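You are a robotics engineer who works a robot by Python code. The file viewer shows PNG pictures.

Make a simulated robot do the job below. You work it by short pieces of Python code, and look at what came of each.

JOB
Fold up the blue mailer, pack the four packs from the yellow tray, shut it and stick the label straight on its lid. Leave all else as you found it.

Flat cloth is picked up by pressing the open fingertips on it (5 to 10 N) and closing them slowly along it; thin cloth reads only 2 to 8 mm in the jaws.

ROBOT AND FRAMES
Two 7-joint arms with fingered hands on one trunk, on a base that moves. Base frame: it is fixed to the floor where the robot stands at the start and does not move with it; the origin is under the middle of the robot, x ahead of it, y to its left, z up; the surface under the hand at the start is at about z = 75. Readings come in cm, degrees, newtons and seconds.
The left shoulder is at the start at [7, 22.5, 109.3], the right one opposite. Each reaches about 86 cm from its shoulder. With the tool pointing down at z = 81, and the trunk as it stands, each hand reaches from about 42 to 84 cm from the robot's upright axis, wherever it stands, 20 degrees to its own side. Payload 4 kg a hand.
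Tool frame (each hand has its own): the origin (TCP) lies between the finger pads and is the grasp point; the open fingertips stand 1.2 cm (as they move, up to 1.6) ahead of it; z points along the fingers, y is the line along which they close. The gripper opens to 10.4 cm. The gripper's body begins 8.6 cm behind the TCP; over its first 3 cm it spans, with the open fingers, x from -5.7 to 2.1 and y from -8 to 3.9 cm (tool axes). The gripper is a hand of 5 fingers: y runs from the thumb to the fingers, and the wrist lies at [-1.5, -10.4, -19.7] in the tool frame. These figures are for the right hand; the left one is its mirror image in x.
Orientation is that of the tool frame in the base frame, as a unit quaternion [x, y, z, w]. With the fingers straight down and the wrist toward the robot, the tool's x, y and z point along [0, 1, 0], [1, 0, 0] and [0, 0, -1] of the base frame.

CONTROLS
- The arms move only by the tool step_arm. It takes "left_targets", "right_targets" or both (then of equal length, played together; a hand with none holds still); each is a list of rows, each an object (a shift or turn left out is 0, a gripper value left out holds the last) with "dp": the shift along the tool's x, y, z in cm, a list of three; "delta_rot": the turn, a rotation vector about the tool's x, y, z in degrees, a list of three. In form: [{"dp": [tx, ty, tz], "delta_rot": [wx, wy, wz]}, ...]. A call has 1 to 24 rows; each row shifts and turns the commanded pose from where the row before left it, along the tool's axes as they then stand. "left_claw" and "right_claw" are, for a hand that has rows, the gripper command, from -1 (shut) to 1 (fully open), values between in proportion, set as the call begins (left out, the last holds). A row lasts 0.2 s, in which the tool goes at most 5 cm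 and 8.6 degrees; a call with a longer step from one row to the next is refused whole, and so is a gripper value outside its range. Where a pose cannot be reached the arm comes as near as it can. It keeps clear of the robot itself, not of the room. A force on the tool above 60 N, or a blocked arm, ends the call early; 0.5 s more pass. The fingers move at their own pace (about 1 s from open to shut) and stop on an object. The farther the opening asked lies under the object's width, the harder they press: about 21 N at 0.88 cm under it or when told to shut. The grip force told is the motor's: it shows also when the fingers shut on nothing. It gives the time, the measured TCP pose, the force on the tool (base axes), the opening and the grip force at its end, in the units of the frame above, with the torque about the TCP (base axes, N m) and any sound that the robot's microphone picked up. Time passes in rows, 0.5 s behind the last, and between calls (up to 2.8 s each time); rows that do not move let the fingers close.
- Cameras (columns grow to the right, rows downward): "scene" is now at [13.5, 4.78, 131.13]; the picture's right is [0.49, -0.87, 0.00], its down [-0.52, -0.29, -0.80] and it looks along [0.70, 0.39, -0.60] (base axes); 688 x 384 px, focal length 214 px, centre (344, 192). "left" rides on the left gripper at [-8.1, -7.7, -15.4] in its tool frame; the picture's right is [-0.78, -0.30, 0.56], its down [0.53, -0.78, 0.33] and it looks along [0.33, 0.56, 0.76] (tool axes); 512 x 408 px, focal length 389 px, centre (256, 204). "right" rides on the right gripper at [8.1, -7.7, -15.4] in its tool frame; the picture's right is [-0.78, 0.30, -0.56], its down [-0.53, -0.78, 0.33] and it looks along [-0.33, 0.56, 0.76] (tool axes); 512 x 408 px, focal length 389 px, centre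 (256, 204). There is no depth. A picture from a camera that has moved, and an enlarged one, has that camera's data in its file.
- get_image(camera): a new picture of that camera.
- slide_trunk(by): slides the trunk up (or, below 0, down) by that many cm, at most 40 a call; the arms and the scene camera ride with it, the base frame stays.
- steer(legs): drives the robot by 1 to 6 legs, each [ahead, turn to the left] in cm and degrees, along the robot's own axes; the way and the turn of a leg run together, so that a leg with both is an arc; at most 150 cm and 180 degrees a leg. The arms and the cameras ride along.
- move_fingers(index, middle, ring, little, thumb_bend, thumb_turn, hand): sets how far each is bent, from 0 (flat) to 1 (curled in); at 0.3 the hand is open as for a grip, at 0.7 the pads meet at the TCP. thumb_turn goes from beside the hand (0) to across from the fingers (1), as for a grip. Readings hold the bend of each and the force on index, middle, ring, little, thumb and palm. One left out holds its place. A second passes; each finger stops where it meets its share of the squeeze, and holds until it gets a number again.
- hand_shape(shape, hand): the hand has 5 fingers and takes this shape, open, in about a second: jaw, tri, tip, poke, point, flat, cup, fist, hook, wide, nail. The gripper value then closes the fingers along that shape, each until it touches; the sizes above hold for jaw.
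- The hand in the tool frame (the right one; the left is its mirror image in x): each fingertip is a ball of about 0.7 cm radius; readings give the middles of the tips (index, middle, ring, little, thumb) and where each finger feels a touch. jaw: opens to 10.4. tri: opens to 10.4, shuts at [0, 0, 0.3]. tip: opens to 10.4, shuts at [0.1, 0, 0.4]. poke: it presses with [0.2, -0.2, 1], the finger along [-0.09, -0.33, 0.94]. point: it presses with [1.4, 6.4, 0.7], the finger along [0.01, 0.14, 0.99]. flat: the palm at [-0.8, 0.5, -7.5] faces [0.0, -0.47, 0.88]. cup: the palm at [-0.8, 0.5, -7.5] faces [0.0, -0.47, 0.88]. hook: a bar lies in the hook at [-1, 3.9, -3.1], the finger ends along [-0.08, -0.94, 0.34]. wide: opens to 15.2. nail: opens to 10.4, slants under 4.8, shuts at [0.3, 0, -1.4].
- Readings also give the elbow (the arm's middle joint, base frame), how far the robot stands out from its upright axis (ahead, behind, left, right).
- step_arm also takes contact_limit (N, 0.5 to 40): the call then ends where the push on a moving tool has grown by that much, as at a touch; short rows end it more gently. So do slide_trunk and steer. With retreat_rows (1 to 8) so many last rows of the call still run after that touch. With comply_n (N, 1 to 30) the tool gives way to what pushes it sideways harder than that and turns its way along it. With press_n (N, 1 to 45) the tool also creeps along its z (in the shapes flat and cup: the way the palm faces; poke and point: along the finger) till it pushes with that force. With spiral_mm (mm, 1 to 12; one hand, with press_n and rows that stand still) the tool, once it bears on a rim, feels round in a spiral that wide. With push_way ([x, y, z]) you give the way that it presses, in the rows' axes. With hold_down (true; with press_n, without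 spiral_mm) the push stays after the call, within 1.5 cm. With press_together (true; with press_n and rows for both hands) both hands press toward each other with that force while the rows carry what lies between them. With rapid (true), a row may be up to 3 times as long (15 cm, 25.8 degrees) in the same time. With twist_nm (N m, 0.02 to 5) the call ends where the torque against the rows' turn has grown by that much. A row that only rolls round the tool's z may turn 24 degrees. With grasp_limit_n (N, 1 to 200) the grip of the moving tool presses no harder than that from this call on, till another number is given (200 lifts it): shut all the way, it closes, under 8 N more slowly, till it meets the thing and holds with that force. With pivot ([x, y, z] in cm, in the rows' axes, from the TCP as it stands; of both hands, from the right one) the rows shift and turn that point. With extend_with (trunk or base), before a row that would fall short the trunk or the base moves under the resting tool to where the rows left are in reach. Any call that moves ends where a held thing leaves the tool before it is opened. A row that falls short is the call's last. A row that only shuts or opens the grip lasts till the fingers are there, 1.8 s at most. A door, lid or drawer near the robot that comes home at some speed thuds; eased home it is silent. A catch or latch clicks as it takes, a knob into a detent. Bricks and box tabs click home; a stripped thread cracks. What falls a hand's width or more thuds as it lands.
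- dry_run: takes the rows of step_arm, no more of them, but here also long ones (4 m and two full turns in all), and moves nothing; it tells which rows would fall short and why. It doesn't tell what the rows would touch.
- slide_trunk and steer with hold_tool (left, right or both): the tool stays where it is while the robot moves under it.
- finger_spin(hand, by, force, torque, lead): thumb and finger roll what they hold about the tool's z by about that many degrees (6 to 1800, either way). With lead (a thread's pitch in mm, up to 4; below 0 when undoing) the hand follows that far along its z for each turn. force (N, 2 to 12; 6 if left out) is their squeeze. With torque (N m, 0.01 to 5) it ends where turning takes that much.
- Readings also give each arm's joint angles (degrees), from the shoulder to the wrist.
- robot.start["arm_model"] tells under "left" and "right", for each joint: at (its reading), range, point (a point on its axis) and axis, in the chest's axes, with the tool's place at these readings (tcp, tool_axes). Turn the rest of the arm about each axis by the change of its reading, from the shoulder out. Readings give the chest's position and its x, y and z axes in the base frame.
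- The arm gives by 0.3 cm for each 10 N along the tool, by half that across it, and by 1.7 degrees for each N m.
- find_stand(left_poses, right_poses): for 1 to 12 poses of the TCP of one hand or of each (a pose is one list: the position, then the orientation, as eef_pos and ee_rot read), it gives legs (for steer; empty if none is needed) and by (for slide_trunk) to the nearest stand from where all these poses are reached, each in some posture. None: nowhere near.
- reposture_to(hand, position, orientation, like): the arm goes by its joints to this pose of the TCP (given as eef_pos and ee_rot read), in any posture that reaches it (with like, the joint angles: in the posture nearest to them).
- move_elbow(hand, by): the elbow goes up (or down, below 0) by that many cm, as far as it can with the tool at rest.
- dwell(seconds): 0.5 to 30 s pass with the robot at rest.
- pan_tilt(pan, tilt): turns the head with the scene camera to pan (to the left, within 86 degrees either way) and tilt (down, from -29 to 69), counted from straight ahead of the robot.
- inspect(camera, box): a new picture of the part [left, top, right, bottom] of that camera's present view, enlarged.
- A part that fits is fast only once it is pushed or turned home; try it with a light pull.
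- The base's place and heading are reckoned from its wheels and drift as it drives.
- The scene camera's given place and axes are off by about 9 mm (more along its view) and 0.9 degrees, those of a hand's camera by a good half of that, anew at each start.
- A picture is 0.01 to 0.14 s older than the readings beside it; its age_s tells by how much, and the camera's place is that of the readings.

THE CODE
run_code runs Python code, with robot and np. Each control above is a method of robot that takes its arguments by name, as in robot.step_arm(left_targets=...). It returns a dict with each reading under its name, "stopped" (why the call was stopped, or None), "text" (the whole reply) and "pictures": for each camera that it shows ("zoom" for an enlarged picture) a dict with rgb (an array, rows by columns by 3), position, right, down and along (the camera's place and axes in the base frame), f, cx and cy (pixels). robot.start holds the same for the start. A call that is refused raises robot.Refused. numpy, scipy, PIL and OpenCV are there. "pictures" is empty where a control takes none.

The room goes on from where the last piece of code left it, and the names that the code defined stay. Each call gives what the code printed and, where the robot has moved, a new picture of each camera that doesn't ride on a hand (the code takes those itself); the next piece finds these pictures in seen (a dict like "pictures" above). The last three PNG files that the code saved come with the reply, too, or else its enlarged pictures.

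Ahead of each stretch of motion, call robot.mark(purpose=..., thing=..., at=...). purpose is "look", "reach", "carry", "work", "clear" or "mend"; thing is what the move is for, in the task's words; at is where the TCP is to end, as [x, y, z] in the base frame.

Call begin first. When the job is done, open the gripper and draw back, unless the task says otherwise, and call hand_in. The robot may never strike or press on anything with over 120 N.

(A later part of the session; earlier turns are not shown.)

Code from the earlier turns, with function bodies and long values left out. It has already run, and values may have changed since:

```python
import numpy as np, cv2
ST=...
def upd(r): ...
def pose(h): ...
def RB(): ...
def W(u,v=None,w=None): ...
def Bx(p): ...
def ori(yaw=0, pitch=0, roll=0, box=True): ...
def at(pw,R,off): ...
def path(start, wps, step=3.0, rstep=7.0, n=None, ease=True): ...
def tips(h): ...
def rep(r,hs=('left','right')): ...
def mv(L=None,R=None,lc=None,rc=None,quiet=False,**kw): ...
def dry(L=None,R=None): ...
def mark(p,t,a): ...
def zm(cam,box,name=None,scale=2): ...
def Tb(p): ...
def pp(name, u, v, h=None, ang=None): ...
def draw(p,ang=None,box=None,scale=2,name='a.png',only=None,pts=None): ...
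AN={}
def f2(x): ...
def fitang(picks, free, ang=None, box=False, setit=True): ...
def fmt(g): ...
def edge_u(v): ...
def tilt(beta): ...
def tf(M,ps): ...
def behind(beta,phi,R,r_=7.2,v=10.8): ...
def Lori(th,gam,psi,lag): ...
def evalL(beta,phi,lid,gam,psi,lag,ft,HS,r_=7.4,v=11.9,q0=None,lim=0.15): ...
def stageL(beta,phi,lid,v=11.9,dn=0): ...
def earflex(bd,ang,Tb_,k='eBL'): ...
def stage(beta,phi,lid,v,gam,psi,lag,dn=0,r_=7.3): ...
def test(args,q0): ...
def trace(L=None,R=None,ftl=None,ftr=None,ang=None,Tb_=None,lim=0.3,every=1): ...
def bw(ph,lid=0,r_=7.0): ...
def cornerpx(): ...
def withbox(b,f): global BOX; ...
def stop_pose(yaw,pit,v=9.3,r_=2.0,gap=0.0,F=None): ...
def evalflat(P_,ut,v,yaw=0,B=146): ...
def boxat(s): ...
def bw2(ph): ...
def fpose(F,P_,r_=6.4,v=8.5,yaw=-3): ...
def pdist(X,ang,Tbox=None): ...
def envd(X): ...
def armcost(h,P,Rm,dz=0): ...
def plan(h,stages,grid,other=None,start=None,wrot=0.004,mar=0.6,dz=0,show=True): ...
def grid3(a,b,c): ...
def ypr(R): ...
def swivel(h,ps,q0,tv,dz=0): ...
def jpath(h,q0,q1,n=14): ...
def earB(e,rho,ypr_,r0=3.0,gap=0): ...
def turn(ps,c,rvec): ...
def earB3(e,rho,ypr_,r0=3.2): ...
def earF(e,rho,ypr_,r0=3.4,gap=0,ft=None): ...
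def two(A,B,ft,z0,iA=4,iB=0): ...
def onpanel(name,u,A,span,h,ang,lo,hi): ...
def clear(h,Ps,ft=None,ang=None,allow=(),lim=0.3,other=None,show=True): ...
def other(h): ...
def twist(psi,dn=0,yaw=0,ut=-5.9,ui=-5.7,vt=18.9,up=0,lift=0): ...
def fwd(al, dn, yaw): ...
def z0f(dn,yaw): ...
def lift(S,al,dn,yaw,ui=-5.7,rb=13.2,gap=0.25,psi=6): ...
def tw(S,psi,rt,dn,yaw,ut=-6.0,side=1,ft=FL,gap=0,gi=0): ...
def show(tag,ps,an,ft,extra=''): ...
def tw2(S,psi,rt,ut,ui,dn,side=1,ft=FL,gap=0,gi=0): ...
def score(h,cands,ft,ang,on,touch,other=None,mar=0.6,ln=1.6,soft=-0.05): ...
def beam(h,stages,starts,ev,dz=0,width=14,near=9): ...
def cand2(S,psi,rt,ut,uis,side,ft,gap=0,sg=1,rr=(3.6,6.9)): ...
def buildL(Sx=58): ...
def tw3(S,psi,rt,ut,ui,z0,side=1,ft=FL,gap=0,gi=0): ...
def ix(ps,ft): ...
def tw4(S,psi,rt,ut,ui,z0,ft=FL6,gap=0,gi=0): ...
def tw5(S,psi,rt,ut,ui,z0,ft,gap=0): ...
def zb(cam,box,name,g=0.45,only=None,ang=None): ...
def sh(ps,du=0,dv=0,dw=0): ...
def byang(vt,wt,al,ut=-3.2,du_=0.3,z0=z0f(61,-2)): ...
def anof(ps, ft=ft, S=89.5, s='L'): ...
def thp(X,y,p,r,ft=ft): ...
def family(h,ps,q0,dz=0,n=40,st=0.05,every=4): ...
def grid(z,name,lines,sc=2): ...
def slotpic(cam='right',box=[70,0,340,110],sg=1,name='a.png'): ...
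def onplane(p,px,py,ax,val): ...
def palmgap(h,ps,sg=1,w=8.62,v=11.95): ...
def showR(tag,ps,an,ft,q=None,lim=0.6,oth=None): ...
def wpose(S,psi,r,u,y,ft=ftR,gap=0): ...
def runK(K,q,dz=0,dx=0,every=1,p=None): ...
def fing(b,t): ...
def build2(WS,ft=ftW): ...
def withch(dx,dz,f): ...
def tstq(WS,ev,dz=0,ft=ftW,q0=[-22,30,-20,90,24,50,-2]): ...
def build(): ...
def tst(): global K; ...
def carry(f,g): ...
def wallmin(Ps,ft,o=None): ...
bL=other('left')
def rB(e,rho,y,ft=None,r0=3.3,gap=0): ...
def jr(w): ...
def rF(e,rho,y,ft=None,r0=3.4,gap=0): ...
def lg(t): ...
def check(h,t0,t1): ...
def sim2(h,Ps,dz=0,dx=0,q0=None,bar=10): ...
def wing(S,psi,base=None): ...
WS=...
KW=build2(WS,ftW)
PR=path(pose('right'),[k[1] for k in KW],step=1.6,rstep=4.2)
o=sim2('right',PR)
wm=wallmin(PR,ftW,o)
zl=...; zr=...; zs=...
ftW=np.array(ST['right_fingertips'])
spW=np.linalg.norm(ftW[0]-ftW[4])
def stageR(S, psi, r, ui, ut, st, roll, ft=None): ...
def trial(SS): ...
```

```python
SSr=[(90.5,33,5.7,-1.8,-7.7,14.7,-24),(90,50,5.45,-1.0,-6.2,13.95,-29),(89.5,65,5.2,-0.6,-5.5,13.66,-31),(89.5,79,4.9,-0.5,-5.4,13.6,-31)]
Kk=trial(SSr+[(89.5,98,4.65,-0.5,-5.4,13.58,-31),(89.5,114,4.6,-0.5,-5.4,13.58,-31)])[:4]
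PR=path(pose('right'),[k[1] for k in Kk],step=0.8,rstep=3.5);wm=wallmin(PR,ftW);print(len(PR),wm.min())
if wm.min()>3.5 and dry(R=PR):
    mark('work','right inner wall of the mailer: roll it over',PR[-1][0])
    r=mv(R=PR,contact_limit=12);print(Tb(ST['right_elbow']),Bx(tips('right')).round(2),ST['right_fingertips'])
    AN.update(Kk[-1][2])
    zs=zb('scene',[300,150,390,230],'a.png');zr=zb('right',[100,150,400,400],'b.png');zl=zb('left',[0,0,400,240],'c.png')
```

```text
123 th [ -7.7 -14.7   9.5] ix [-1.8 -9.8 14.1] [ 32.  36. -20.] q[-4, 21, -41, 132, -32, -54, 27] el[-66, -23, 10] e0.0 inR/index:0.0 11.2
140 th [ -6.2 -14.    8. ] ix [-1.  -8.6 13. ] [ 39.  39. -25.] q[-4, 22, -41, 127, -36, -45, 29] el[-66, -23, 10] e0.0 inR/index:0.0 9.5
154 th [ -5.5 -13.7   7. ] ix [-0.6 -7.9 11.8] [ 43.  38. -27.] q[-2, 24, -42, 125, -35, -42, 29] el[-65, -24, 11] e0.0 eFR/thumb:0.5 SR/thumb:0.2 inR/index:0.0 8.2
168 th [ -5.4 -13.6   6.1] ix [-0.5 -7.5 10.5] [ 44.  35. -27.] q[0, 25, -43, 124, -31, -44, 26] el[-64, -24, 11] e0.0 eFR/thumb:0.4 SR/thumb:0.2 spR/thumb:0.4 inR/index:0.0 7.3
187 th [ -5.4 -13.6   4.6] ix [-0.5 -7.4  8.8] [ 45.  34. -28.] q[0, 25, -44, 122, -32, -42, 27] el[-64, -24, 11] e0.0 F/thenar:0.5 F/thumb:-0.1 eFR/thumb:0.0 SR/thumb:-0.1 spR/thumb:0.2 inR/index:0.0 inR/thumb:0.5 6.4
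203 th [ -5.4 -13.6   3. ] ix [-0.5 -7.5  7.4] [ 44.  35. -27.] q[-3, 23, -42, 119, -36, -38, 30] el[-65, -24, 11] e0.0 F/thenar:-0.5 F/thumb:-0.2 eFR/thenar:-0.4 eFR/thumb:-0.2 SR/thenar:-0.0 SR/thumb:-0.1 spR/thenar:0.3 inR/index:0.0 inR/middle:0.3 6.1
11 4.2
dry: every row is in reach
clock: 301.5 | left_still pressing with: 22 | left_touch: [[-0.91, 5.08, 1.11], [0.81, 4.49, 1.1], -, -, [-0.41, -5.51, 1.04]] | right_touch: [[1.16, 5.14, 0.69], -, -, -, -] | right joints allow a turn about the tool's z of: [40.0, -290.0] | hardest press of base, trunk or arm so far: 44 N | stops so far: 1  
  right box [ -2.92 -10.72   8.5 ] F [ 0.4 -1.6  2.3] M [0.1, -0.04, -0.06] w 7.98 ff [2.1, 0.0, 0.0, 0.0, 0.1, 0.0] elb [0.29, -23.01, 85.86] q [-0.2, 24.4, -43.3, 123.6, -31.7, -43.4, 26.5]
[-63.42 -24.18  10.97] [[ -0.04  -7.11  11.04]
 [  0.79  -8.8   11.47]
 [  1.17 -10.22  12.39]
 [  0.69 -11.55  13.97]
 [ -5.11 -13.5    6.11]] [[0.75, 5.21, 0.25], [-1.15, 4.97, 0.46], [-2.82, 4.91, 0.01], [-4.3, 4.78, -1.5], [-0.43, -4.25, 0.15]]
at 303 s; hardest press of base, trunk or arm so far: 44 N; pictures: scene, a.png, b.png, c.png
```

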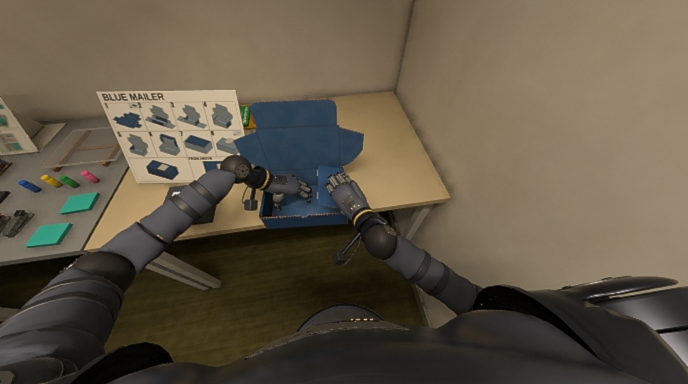

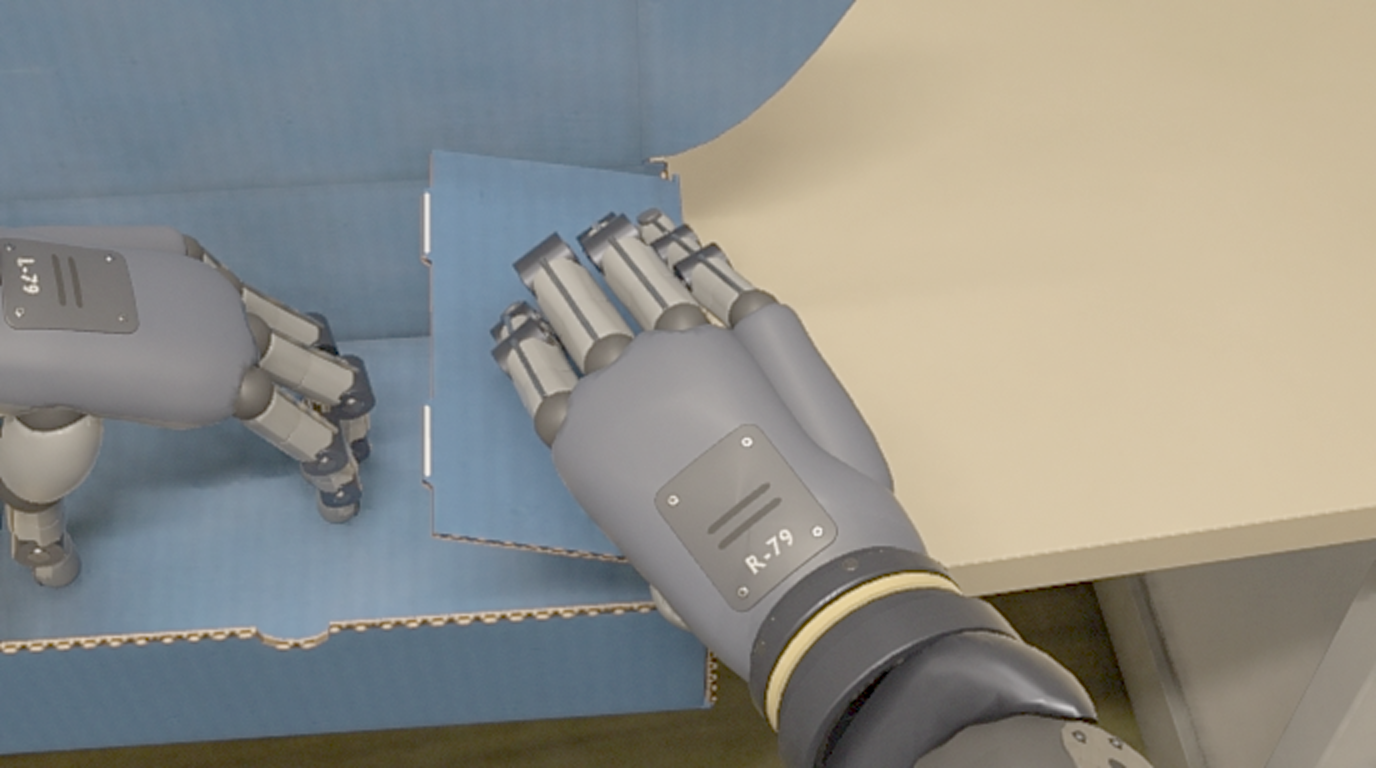

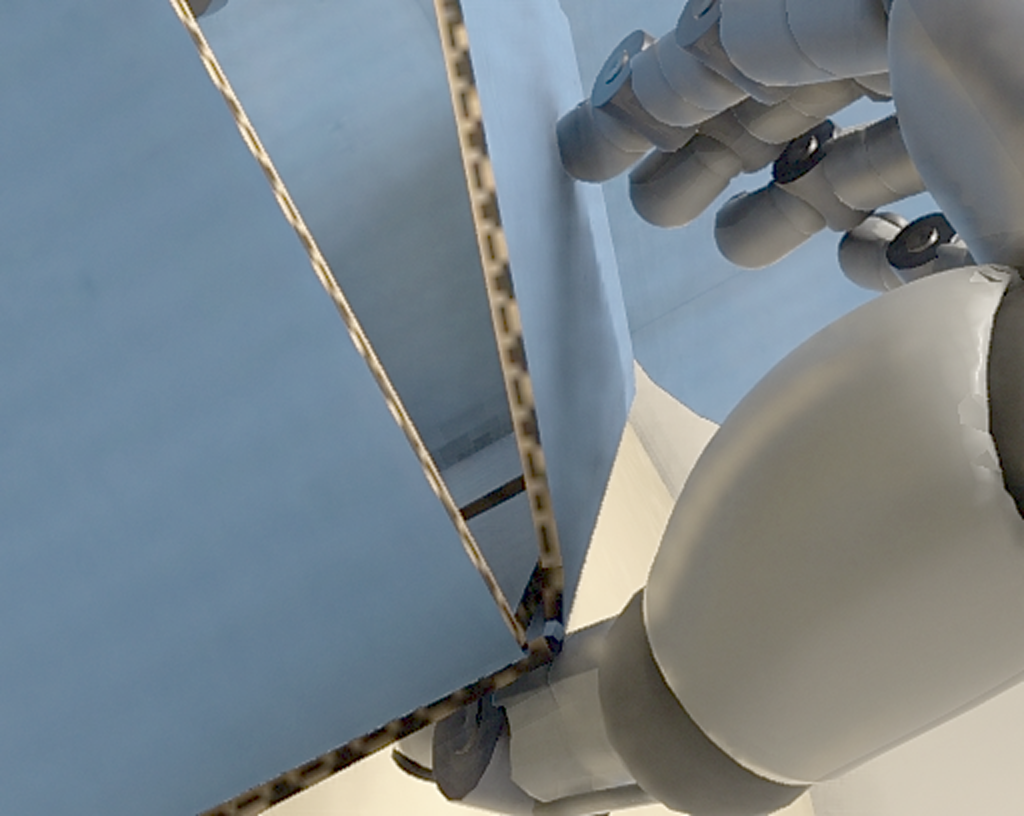

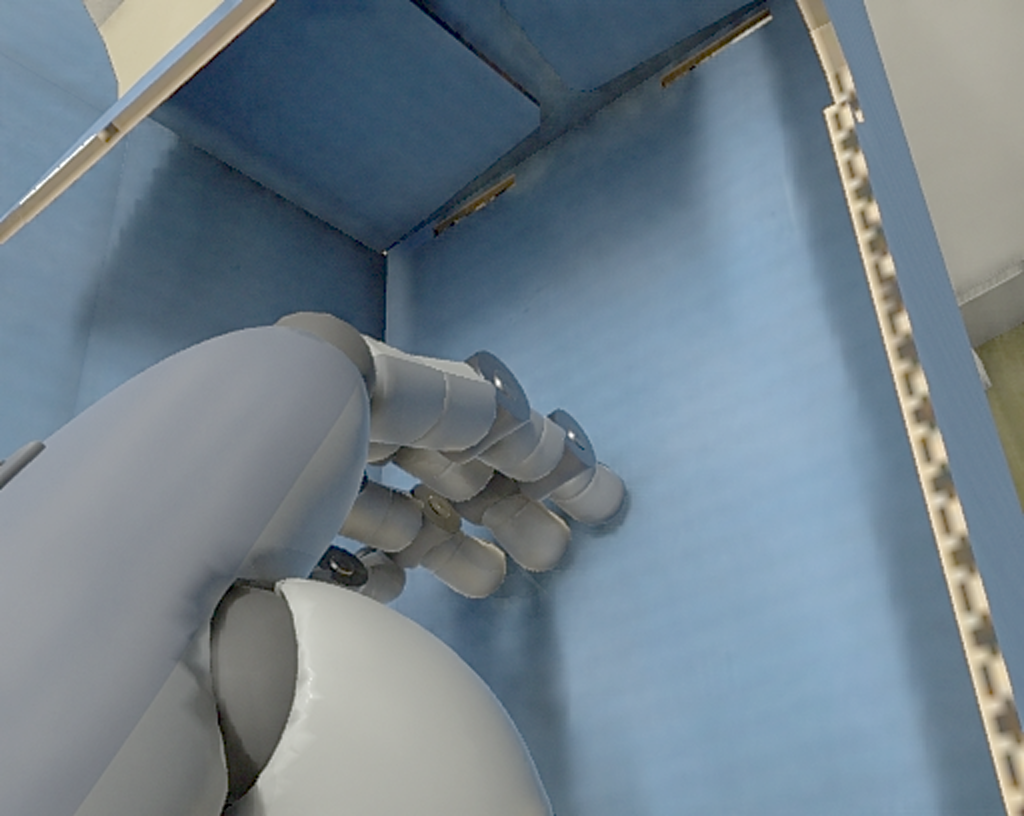

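```python
fitang([(zr,553,637,'SR',-8.25,-20.81),(zr,525,648,'F',-16.23,-12.34),(zs,679,178,'SR',8.25,-20.81),(zs,434,152,'inR',7.53,-29.35),(zs,434,535,'inR',-7.53,-29.35),(zs,667,160,'B',16.35,-12.34)],['SR','spR','inR'])
print(onplane(zr,553/2,637/2,0,-8.25).round(2),onplane(zr,525/2,648/2,0,-8.95).round(2))
ftW=np.array(ST['right_fingertips'])
q0,pts=swivel('right',pose('right'),ST['right_joint angles'],-18);print(q0.round(0),Tb(pts[3]).round(1))
def trial(SS,q0=None):
    Kk=[('%d'%(s[0]+s[1]),)+stageR(*s) for s in SS]
    for (n,ps,an),(_,q_,e,er,o) in zip(Kk,runK([k[:2] for k in Kk],ST['right_joint angles'] if q0 is None else q0,p=pose('right'))): showR(n,ps,an,ftW,o[-1],lim=0.5,oth=bL)
    return Kk
Kk=trial([(89.5,86,4.9,-0.1,-4.9,13.62,-26),(89.5,100,4.7,-0.2,-4.9,13.65,-22),(89.5,114,4.6,-0.3,-4.9,13.65,-20)],q0)
Kk=trial([(89.5,86,4.9,-0.3,-5.5,13.62,-26),(89.5,100,4.7,-0.6,-5.8,13.65,-24),(89.5,114,4.6,-0.9,-6.0,13.65,-22)],q0)
```

```text
{'SR': np.float64(89.9), 'spR': np.float64(68.4), 'inR': np.float64(5.1)} shift [0. 0. 0.] res cm [-0.06  0.07 -0.22  0.13 -0.09 -0.14  0.    0.02  0.04 -0.01  0.08  0.18]
[ -8.25 -12.53   8.43] [ -8.95 -12.32   8.32]
[ -9.  13. -31. 123. -22. -36.   5.] [-68.4 -18.    9.2]
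175 th [ -4.9 -13.6   4.6] ix [-0.1 -7.3  9.9] [ 45.  37. -21.] q[-8, 18, -31, 121, -14, -31, 8] el[-68, -21, 10] e0.0 F/thumb:0.5 eFR/thumb:0.4 SR/thumb:0.2 spR/thumb:0.3 inR/index:0.0 inR/middle:0.4 6.8
189 th [ -4.9 -13.7   3.3] ix [-0.2 -7.3  8.6] [ 45.  37. -17.] q[-6, 22, -32, 119, -8, -28, 9] el[-67, -23, 11] e0.0 F/thenar:0.5 eFR/thumb:0.4 SR/thenar:0.3 SR/thumb:0.2 spR/thenar:0.4 inR/index:0.0 inR/middle:-0.1 inR/ring:0.4 6.2
203 th [ -4.9 -13.7   1.8] ix [-0.3 -7.5  7.4] [ 45.  39. -15.] q[-7, 23, -31, 116, -6, -22, 10] el[-67, -24, 11] e0.0 eFR/thumb:0.4 SR/little:0.5 SR/thenar:0.5 SR/thumb:0.3 spR/little:0.2 inR/index:0.0 inR/little:0.2 inR/middle:-0.5 inR/ring:-0.5 6.0
175 th [ -5.5 -13.6   5. ] ix [-0.3 -7.3  9.9] [ 43.  34. -22.] q[-8, 16, -31, 123, -16, -37, 6] el[-68, -20, 10] e0.0 F/thumb:0.5 eFR/thumb:0.4 SR/thumb:0.2 inR/index:0.0 inR/middle:0.5 6.8
189 th [ -5.8 -13.7   3.8] ix [-0.6 -7.3  8.6] [ 43.  34. -20.] q[-8, 17, -31, 122, -13, -35, 7] el[-68, -21, 10] e0.0 F/thenar:0.4 F/thumb:0.2 eFR/thumb:0.3 SR/thenar:0.5 SR/thumb:0.2 inR/index:0.0 inR/middle:0.0 6.3
203 th [ -6.  -13.7   2.2] ix [-0.9 -7.5  7.4] [ 42.  36. -17.] q[-10, 18, -30, 119, -13, -29, 9] el[-69, -21, 10] e0.0 F/thenar:0.3 eFR/thenar:0.3 eFR/thumb:0.5 SR/thumb:0.3 spR/little:0.5 inR/index:0.0 inR/little:0.5 inR/middle:-0.5 inR/ring:-0.4 6.2
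at 303 s; hardest press of base, trunk or arm so far: 44 N; pictures: none, as the robot has not moved
```

```python
ftI=ftW.copy();ftI[0]=[0.7,2.0,0.5]
def thR(X,y,ft=None): return at(W(X),ori(*y),(ftW if ft is None else ft)[4])
D1=stageR(89.5,86,4.95,-0.2,-5.3,13.6,-27)[0];D2=stageR(89.3,107,4.65,-0.5,-5.6,13.66,-23)[0]
ftP=ftW.copy();ftP[:3,1]=-2.1;ftP[:3,2]=-1.5
for q00 in (ST['right_joint angles'],q0):
  for yw in (68,78):
    Kx=[('D1',D1,wing(89.5,86),ftW),('D2',D2,wing(89.5,107),ftW),('L1',thR([-5.2,-13.6,2.8],(45+(yw-45)*0.4,26,-17)),wing(89.5,143),ftI),('L2',thR([-4.6,-13.5,2.7],(yw,16,-10)),wing(89.5,147),ftI),('P',thR([-4.6,-13.3,1.6],(yw+4,14,12)),dict(wing(89.5,180),spR=75,inR=105),ftP)]
    for (n,ps,an,f),(_,q_,e,er,o) in zip(Kx,runK([k[:2] for k in Kx],q00,p=pose('right'))): showR(n,ps,an,f,o[-1],lim=0.4,oth=bL)
    print()
```

```text
D1 th [ -5.3 -13.6   4.9] ix [-0.2 -7.3  9.9] [ 44.  35. -23.] q[0, 26, -43, 122, -27, -41, 28] el[-63, -25, 11] e0.0 F/thumb:0.4 SR/thumb:0.2 inR/index:0.0 6.8
D2 th [ -5.6 -13.7   3. ] ix [-0.5 -7.4  8.1] [ 43.  35. -19.] q[-1, 28, -42, 120, -25, -36, 31] el[-64, -26, 12] e0.0 F/thenar:0.1 F/thumb:0.4 eFR/thenar:0.2 eFR/thumb:0.4 SR/thenar:0.2 SR/thumb:0.3 inR/index:0.0 inR/middle:-0.2 inR/ring:0.1 6.2
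L1 th [ -5.2 -13.6   2.8] ix [-2.5 -8.2  4.9] [ 54.  26. -17.] q[16, 38, -53, 119, 0, -39, 22] el[-57, -31, 16] e0.0 F/thenar:0.3 eFR/thenar:0.3 SR/thenar:-0.2 SR/thumb:0.2 spR/thenar:-0.1 spR/thumb:0.3 inR/index:0.2 WALL/forearm:-1.6 5.5
L2 th [ -4.6 -13.5   2.7] ix [-3.3 -7.4  3.9] [ 68.  16. -10.] q[39, 44, -70, 113, 38, -35, 5] el[-49, -34, 23] e0.0 eFR/thumb:0.3 SR/thenar:0.0 SR/thumb:0.1 spR/thenar:0.0 spR/thumb:0.3 WALL/forearm:-4.2 3.8
P th [ -4.6 -13.3   1.6] ix [ -4.9 -11.5   3.9] [72. 14. 12.] q[51, 41, -77, 96, 96, -36, -33] el[-45, -33, 25] e0.0 eFR/index:0.1 eFR/middle:-0.3 eFR/ring:-0.8 eFR/thumb:0.1 SR/index:0.3 SR/middle:-0.2 SR/ring:-0.6 SR/thenar:0.2 SR/thumb:-0.1 spR/thenar:0.2 inR/index:-0.3 inR/middle:-0.7 inR/ring:-0.8 WALL/forearm:-3.2 4.4

D1 th [ -5.3 -13.6   4.9] ix [-0.2 -7.3  9.9] [ 44.  35. -23.] q[0, 26, -43, 122, -27, -41, 28] el[-63, -25, 11] e0.0 F/thumb:0.4 SR/thumb:0.2 inR/index:0.0 6.8
D2 th [ -5.6 -13.7   3. ] ix [-0.5 -7.4  8.1] [ 43.  35. -19.] q[-1, 28, -42, 120, -25, -36, 31] el[-64, -26, 12] e0.0 F/thenar:0.1 F/thumb:0.4 eFR/thenar:0.2 eFR/thumb:0.4 SR/thenar:0.2 SR/thumb:0.3 inR/index:0.0 inR/middle:-0.2 inR/ring:0.1 6.2
L1 th [ -5.2 -13.6   2.8] ix [-2.9 -8.1  4.9] [ 58.  26. -17.] q[19, 41, -56, 119, 4, -35, 21] el[-56, -32, 17] e0.0 SR/thenar:0.0 SR/thumb:0.2 spR/thenar:0.1 inR/index:0.3 WALL/forearm:-2.8 5.3
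L2 th [ -4.6 -13.5   2.7] ix [-4.3 -7.3  3.9] [ 78.  16. -10.] q[53, 46, -85, 110, 55, -25, -8] el[-46, -35, 27] e0.0 eFR/thumb:0.3 SR/thenar:0.3 SR/thumb:0.1 spR/thenar:0.3 WALL/forearm:-5.2 3.6
P th [ -4.6 -13.3   1.6] ix [ -5.2 -11.6   3.9] [82. 14. 12.] q[58, 40, -86, 91, 113, -39, -50] el[-42, -32, 28] e0.0 eFR/index:0.0 eFR/middle:-0.1 eFR/ring:-0.2 eFR/thenar:0.4 eFR/thumb:0.1 SR/index:0.3 SR/middle:0.1 SR/ring:-0.1 SR/thenar:0.1 SR/thumb:-0.1 spR/thenar:0.1 inR/index:-0.3 inR/middle:-0.5 inR/ring:-0.6 WALL/forearm:-2.3 3.5

D1 th [ -5.3 -13.6   4.9] ix [-0.2 -7.3  9.9] [ 44.  35. -23.] q[-8, 16, -31, 122, -17, -35, 6] el[-68, -20, 10] e0.0 F/thumb:0.4 SR/thumb:0.2 inR/index:0.0 6.8
D2 th [ -5.6 -13.7   3. ] ix [-0.5 -7.4  8.1] [ 43.  35. -19.] q[-9, 18, -31, 120, -13, -31, 8] el[-68, -21, 10] e0.0 F/thenar:0.1 F/thumb:0.4 eFR/thenar:0.2 eFR/thumb:0.4 SR/thenar:0.2 SR/thumb:0.3 inR/index:0.0 inR/middle:-0.2 inR/ring:0.1 6.2
L1 th [ -5.2 -13.6   2.8] ix [-2.5 -8.2  4.9] [ 54.  26. -17.] q[6, 30, -40, 119, 8, -39, 4] el[-61, -27, 13] e0.0 F/thenar:0.3 eFR/thenar:0.3 SR/thenar:-0.2 SR/thumb:0.2 spR/thenar:-0.1 spR/thumb:0.3 inR/index:0.2 WALL/forearm:2.0 5.5
L2 th [ -4.6 -13.5   2.7] ix [-3.3 -7.4  3.9] [ 68.  16. -10.] q[26, 38, -53, 113, 42, -43, -10] el[-52, -31, 18] e0.0 eFR/thumb:0.3 SR/thenar:0.0 SR/thumb:0.1 spR/thenar:0.0 spR/thumb:0.3 WALL/forearm:-1.8 3.8
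P th [ -4.6 -13.3   1.6] ix [ -4.9 -11.5   3.9] [72. 14. 12.] q[36, 36, -56, 96, 85, -49, -33] el[-48, -30, 20] e0.0 eFR/index:0.1 eFR/middle:-0.3 eFR/ring:-0.8 eFR/thumb:0.1 SR/index:0.3 SR/middle:-0.2 SR/ring:-0.6 SR/thenar:0.2 SR/thumb:-0.1 spR/thenar:0.2 inR/index:-0.3 inR/middle:-0.7 inR/ring:-0.8 WALL/forearm:-1.0 4.4

D1 th [ -5.3 -13.6   4.9] ix [-0.2 -7.3  9.9] [ 44.  35. -23.] q[-8, 16, -31, 122, -17, -35, 6] el[-68, -20, 10] e0.0 F/thumb:0.4 SR/thumb:0.2 inR/index:0.0 6.8
D2 th [ -5.6 -13.7   3. ] ix [-0.5 -7.4  8.1] [ 43.  35. -19.] q[-9, 18, -31, 120, -13, -31, 8] el[-68, -21, 10] e0.0 F/thenar:0.1 F/thumb:0.4 eFR/thenar:0.2 eFR/thumb:0.4 SR/thenar:0.2 SR/thumb:0.3 inR/index:0.0 inR/middle:-0.2 inR/ring:0.1 6.2
L1 th [ -5.2 -13.6   2.8] ix [-2.9 -8.1  4.9] [ 58.  26. -17.] q[9, 34, -43, 119, 13, -37, 2] el[-59, -29, 14] e0.0 SR/thenar:0.0 SR/thumb:0.2 spR/thenar:0.1 inR/index:0.3 WALL/forearm:0.2 5.3
L2 th [ -4.6 -13.5   2.7] ix [-4.3 -7.3  3.9] [ 78.  16. -10.] q[36, 43, -63, 110, 59, -36, -22] el[-49, -33, 21] e0.0 eFR/thumb:0.3 SR/thenar:0.3 SR/thumb:0.1 spR/thenar:0.3 WALL/forearm:-3.8 3.6
P th [ -4.6 -13.3   1.6] ix [ -5.2 -11.6   3.9] [82. 14. 12.] q[43, 37, -64, 91, 97, -52, -45] el[-45, -30, 22] e0.0 eFR/index:0.0 eFR/middle:-0.1 eFR/ring:-0.2 eFR/thenar:0.4 eFR/thumb:0.1 SR/index:0.3 SR/middle:0.1 SR/ring:-0.1 SR/thenar:0.1 SR/thumb:-0.1 spR/thenar:0.1 inR/index:-0.3 inR/middle:-0.5 inR/ring:-0.6 WALL/forearm:-0.9 3.5
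at 303 s; hardest press of base, trunk or arm so far: 44 N; pictures: none, as the robot has not moved
```

```python
def elb(seq,q00):
    Kx=[('D1',D1),('D2',D2)]+[(str(y),thR(X,y)) for X,y in seq]
    return [(n,int(round(e[1])),int(q_[5])) for n,q_,e,er,o in runK(Kx,q00,p=pose('right'))],runK(Kx,q00,p=pose('right'))[-1][1].round(0)
for q00 in(q0,):
    print(elb([([-5.4,-13.6,4.5],(45,12,-22)),([-4.8,-13.6,4.0],(60,10,-24)),([-4.2,-13.5,2.9],(74,14,-22)),([-4.2,-13.3,1.6],(78,14,10))],q00))
    print(elb([([-5.4,-13.6,4.0],(50,22,-30)),([-4.8,-13.6,3.5],(62,16,-32)),([-4.2,-13.5,2.9],(74,14,-28)),([-4.2,-13.3,1.6],(78,14,10))],q00))
    print(elb([([-5.4,-13.6,4.0],(48,12,-10)),([-4.8,-13.6,3.5],(62,10,-5)),([-4.2,-13.5,2.9],(74,12,0)),([-4.2,-13.3,1.6],(78,14,10))],q00))
L2=thR([-4.2,-13.5,2.8],(76,16,-10))
qa=runK([('D1',D1),('D2',D2)],ST['right_joint angles'],p=pose('right'))[-1][1]
for ev in(-19,-23):
    qb,pts=swivel('right',L2,[30,30,-50,110,50,-50,-10],ev);print(qa.round(0),qb.round(0))
    for ps,pts in jpath('right',qa,qb,6): showR('',ps,wing(89.5,145),ftI,(np.zeros(7),0,0,pts),lim=0.0)
```

```text
([('D1', -20, -35), ('D2', -21, -31), ('(45, 12, -22)', -19, -67), ('(60, 10, -24)', -23, -62), ('(74, 14, -22)', -28, -48), ('(78, 14, 10)', -27, -61)], array([ 30.,  30., -44.,  94.,  81., -61., -41.]))
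([('D1', -20, -35), ('D2', -21, -31), ('(50, 22, -30)', -20, -49), ('(62, 16, -32)', -24, -50), ('(74, 14, -28)', -29, -45), ('(78, 14, 10)', -29, -55)], array([ 34.,  33., -51.,  94.,  85., -56., -40.]))
([('D1', -20, -35), ('D2', -21, -31), ('(48, 12, -10)', -24, -63), ('(62, 10, -5)', -27, -60), ('(74, 12, 0)', -28, -58), ('(78, 14, 10)', -27, -63)], array([ 28.,  28., -41.,  94.,  79., -63., -41.]))
[ -1.  28. -42. 120. -25. -36.  31.] [  8.  13. -19. 110.  49. -69. -49.]
 th [ -5.6 -13.7   3. ] ix [-2.2 -9.2  6. ] [ 43.  35. -19.] q[0, 0, 0, 0, 0, 0, 0] el[-64, -26, 12] e0.0  
 th [ -4.2 -15.5   1.7] ix [ -0.5 -10.8   3.9] [ 43.  27. -19.] q[0, 0, 0, 0, 0, 0, 0] el[-63, -25, 11] e0.0 eBR/ring:-0.2 SR/little:-0.2 SR/ring:-0.0 spR/little:-0.2 spR/ring:-0.3 inR/index:-0.7 inR/middle:-0.6 inR/ring:-0.6 
 th [ -3.8 -16.4   0.8] ix [ -0.2 -11.3   2.2] [ 46.  19. -18.] q[0, 0, 0, 0, 0, 0, 0] el[-62, -23, 11] e0.0 eBR/little:-0.0 eBR/ring:-0.3 SR/little:-0.3 SR/ring:-0.1 spR/little:-0.2 spR/ring:-0.4 inR/index:-0.8 inR/middle:-0.8 inR/ring:-0.8 TABLE/thumb:0.1 
 th [ -3.8 -16.2   0.6] ix [ -0.8 -10.7   1.4] [ 53.  13. -15.] q[0, 0, 0, 0, 0, 0, 0] el[-61, -22, 10] e0.0 eBR/little:-0.5 SR/little:-0.6 spR/little:-0.8 spR/palm:-0.0 spR/ring:-0.0 inR/index:-0.8 inR/little:-0.6 inR/middle:-0.7 inR/palm:-0.0 inR/ring:-0.8 TABLE/thumb:-0.0 
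 th [ -4.  -15.2   1.2] ix [-2.1 -9.2  2. ] [ 63.  12. -11.] q[0, 0, 0, 0, 0, 0, 0] el[-60, -20, 10] e0.0 inR/index:-0.6 inR/little:-0.3 inR/middle:-0.2 inR/ring:-0.5 
 th [ -4.2 -13.5   2.8] ix [-3.7 -7.3  4. ] [ 76.  16. -10.] q[0, 0, 0, 0, 0, 0, 0] el[-58, -19, 10] e0.0  
[ -1.  28. -42. 120. -25. -36.  31.] [ 11.  21. -27. 110.  52. -62. -43.]
 th [ -5.6 -13.7   3. ] ix [-2.2 -9.2  6. ] [ 43.  35. -19.] q[0, 0, 0, 0, 0, 0, 0] el[-64, -26, 12] e0.0  
 th [ -4.5 -15.1   1.6] ix [ -1.  -10.3   3.8] [ 44.  27. -19.] q[0, 0, 0, 0, 0, 0, 0] el[-63, -26, 12] e0.0 eBR/little:-0.0 SR/little:-0.7 spR/little:-0.6 inR/index:-0.6 inR/little:-0.1 inR/middle:-0.6 inR/ring:-0.6 
 th [ -4.1 -15.8   0.7] ix [ -0.7 -10.6   2.2] [ 48.  20. -17.] q[0, 0, 0, 0, 0, 0, 0] el[-61, -25, 11] e0.0 eBR/little:-0.8 SR/little:-0.8 spR/little:-0.8 inR/index:-0.7 inR/little:-0.3 inR/middle:-0.6 inR/ring:-0.8 TABLE/thumb:0.2 
 th [ -4.  -15.7   0.5] ix [ -1.3 -10.1   1.5] [ 55.  15. -15.] q[0, 0, 0, 0, 0, 0, 0] el[-60, -24, 11] e0.0 SR/little:-0.1 spR/little:-0.6 inR/index:-0.9 inR/little:-0.8 inR/middle:-0.7 inR/ring:-0.8 TABLE/thumb:0.0 
 th [ -4.1 -14.9   1.2] ix [-2.4 -8.9  2.1] [ 64.  13. -12.] q[0, 0, 0, 0, 0, 0, 0] el[-58, -24, 11] e0.0 inR/index:-0.7 inR/ring:-0.1 
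 th [ -4.2 -13.5   2.8] ix [-3.7 -7.3  4. ] [ 76.  16. -10.] q[0, 0, 0, 0, 0, 0, 0] el[-57, -23, 11] e0.0
at 303 s; hardest press of base, trunk or arm so far: 44 N; pictures: none, as the robot has not moved
```

```python
D1=stageR(89.5,86,4.98,-0.15,-5.25,13.6,-28)[0];D2,an2=stageR(89.3,105,4.65,-0.3,-5.3,13.68,-25)
PR=path(pose('right'),[D1,D2],step=0.5,rstep=2.5);o=sim2('right',PR);wm=wallmin(PR,ftW,o);print(len(PR),wm.min());showR('',D2,an2,ftW,o[-1],oth=bL)
if wm.min()>2.7 and dry(R=PR):
    mark('work','right inner wall of the mailer: roll it down',PR[-1][0])
    r=mv(R=PR,contact_limit=8);print(Tb(ST['right_elbow']),Bx(tips('right')).round(2),ST['right_fingertips'])
    AN.update(an2)
    zs=zb('scene',[300,150,390,230],'a.png');zr=zb('right',[100,100,400,400],'b.png');zl=zb('left',[0,0,400,240],'c.png')
```

```text
8 2.8
 th [ -5.3 -13.7   3.1] ix [-0.3 -7.4  8.2] [ 44.  36. -21.] q[-1, 27, -42, 120, -27, -35, 31] el[-64, -26, 12] e0.0 F/thenar:0.0 F/thumb:0.3 eFR/thenar:0.1 eFR/thumb:0.3 SR/thenar:0.0 SR/thumb:0.2 spR/thenar:0.3 spR/thumb:0.6 inR/index:0.0 inR/middle:-0.1 inR/ring:0.3 6.2
dry: every row is in reach
clock: 304.6 | left_still pressing with: 22 | left_touch: [[-0.98, 5.06, 1.06], [0.81, 4.62, 1.11], -, -, [-0.44, -5.48, 1.04]] | right_touch: [[0.14, 4.65, 0.79], [-0.83, 4.56, 0.63], -, -, -] | right joints allow a turn about the tool's z of: [40.0, -290.0] | hardest press of base, trunk or arm so far: 44 N | stops so far: 1  
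  right box [ -3.32 -10.84   5.75] F [0.5 1.6 3.1] M [0.04, -0.13, 0.09] w 7.69 ff [3.4, 0.8, 0.0, 0.1, 0.0, 0.0] elb [-0.03, -24.68, 86.63] q [-1.4, 27.5, -41.7, 120.2, -27.2, -34.7, 30.7]
[-63.9  -25.81  11.74] [[ -0.32  -7.86   8.26]
 [  0.42  -8.91   8.66]
 [  0.94 -10.36   9.45]
 [  0.65 -11.84  10.93]
 [ -5.38 -13.58   3.09]] [[0.19, 4.89, 0.43], [-1.15, 4.97, 0.46], [-2.82, 4.91, 0.01], [-4.3, 4.78, -1.5], [-0.43, -4.3, 0.33]]
at 305 s; hardest press of base, trunk or arm so far: 44 N; pictures: scene, a.png, b.png, c.png
```

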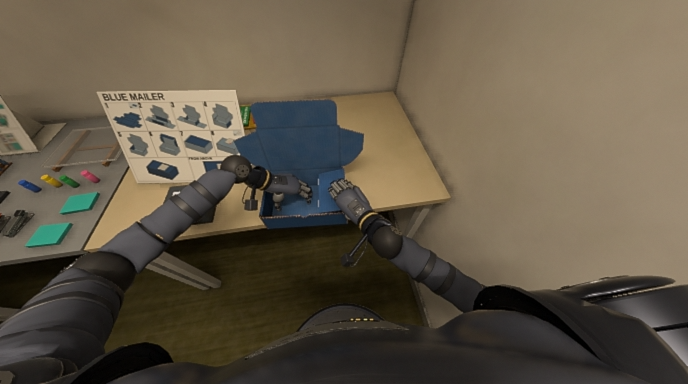

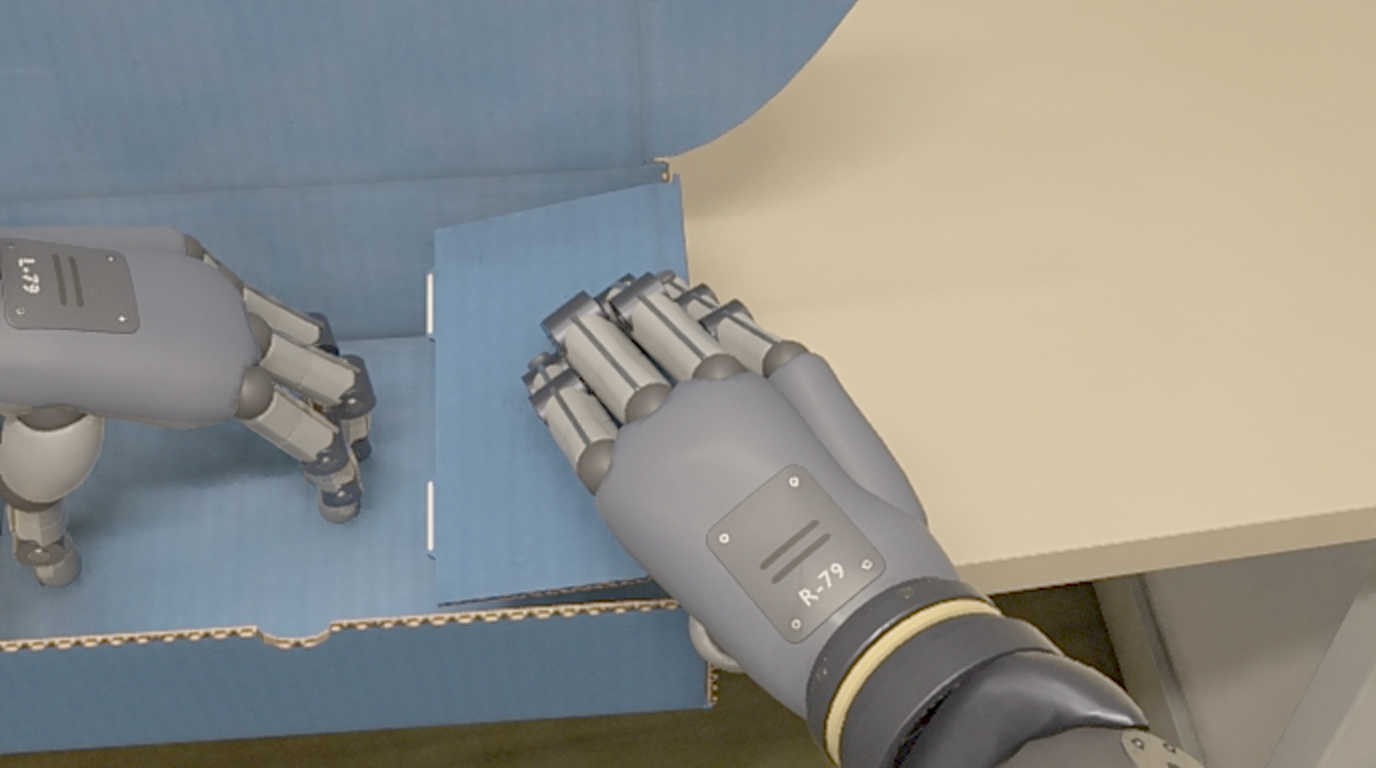

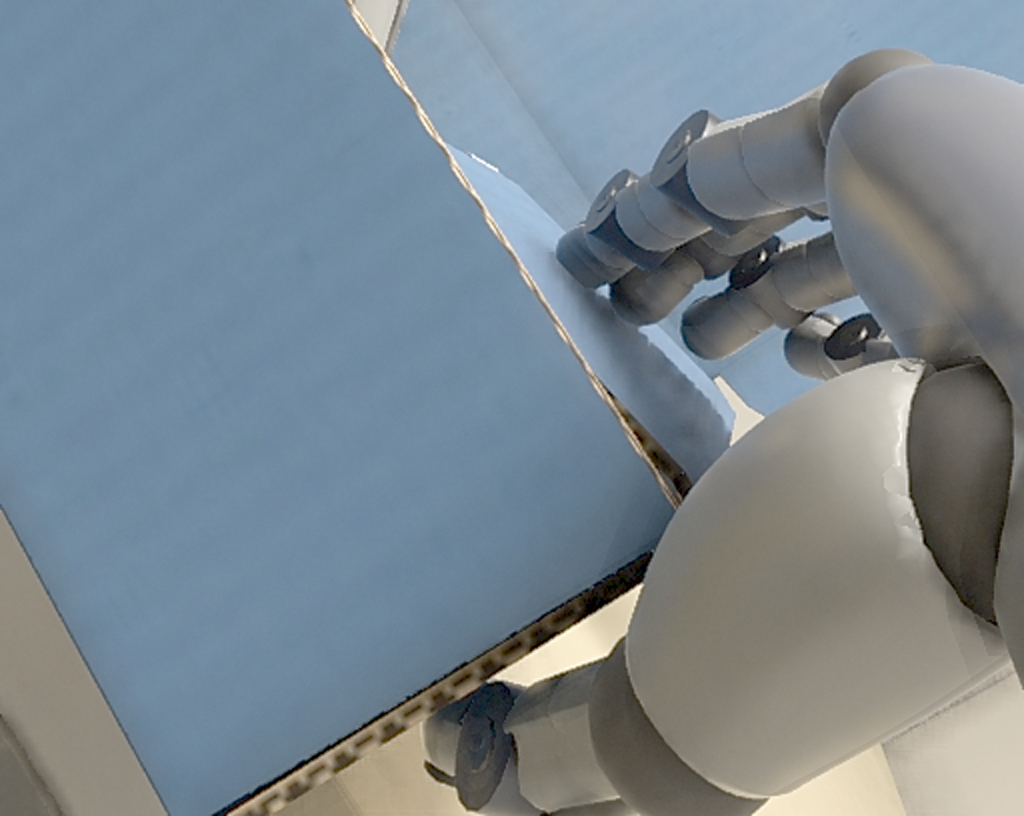

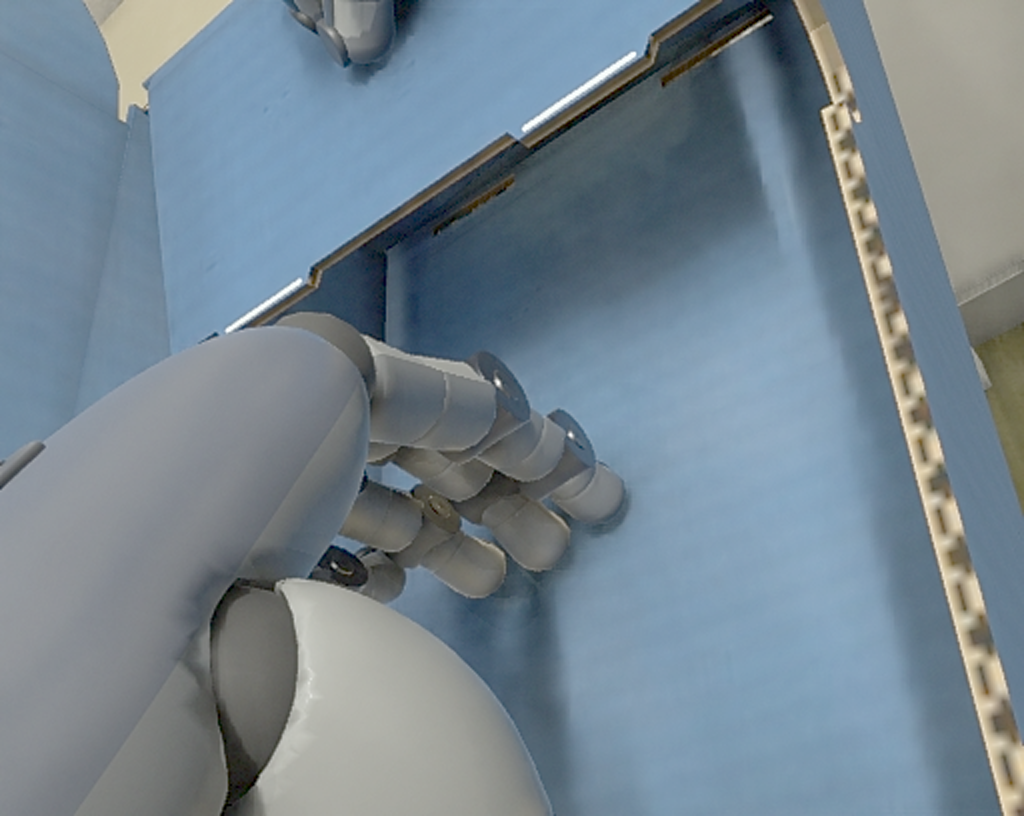

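```python
r=upd(robot.move_fingers(index=0.64,hand='right'));rep(r,['right']);print(Bx(tips('right')).round(2),ST['right_bend'])
r=upd(robot.move_elbow(hand='right',by=-3));rep(r,['right']);print(Tb(ST['right_elbow']),Bx(tips('right')).round(2),ST['right_bend'],ST['right_fingertips'])
zs=zb('scene',[300,150,390,230],'a.png');zl=zb('left',[0,0,400,240],'c.png')
```

```text
clock: 305.6 | left_mean force: [-0.84, 0.96, 21.44] | left_still pressing with: 22 | left_touch: [[-1.0, 5.12, 1.09], [0.76, 4.53, 1.14], -, -, [-0.39, -5.51, 1.01]] | right_mean force: [1.76, 1.17, 3.38] | right_touch: [[1.03, 3.53, 0.82], -, -, -, -] | hardest press of base, trunk or arm so far: 44 N | stops so far: 1  
  right box [ -2.97 -11.02   5.73] F [3.1 3.1 4.3] M [0.08, -0.06, -0.05] w 6.77 ff [3.8, 0.1, 0.0, 0.1, 0.0, 0.1] elb [-0.13, -24.67, 86.39] q [-1.4, 27.5, -41.5, 120.2, -27.3, -34.9, 30.7]
[[ -0.96  -7.87   7.33]
 [  0.79  -9.1    8.64]
 [  1.3  -10.55   9.43]
 [  1.   -12.03  10.92]
 [ -5.03 -13.75   3.08]] [0.45, 0.38, 0.38, 0.39, 0.43, 1.0]
clock: 306.5 | left_still pressing with: 22 | left_touch: [[-1.01, 5.13, 1.16], [0.73, 4.49, 1.18], -, -, [-0.41, -5.47, 0.95]] | right_touch: [[1.06, 3.46, 0.79], -, -, -, -] | hardest press of base, trunk or arm so far: 44 N | stops so far: 1  
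  right box [ -3.02 -10.99   5.7 ] F [2.3 2.2 3.1] M [0.09, -0.04, -0.01] w 6.69 ff [3.4, 0.0, 0.0, 0.0, 0.1, 0.1] elb [-3.71, -21.41, 85.15] q [-7.7, 19.9, -32.9, 120.2, -17.8, -31.0, 13.5]
[-67.24 -22.2   10.26] [[ -1.09  -7.89   7.3 ]
 [  0.74  -9.07   8.61]
 [  1.25 -10.52   9.4 ]
 [  0.95 -12.    10.89]
 [ -5.08 -13.72   3.05]] [0.46, 0.38, 0.38, 0.39, 0.43, 1.0] [[1.1, 3.8, 0.43], [-1.15, 4.97, 0.46], [-2.82, 4.91, 0.01], [-4.3, 4.78, -1.5], [-0.43, -4.3, 0.33]]
at 306 s; hardest press of base, trunk or arm so far: 44 N; pictures: scene, a.png, c.png
```

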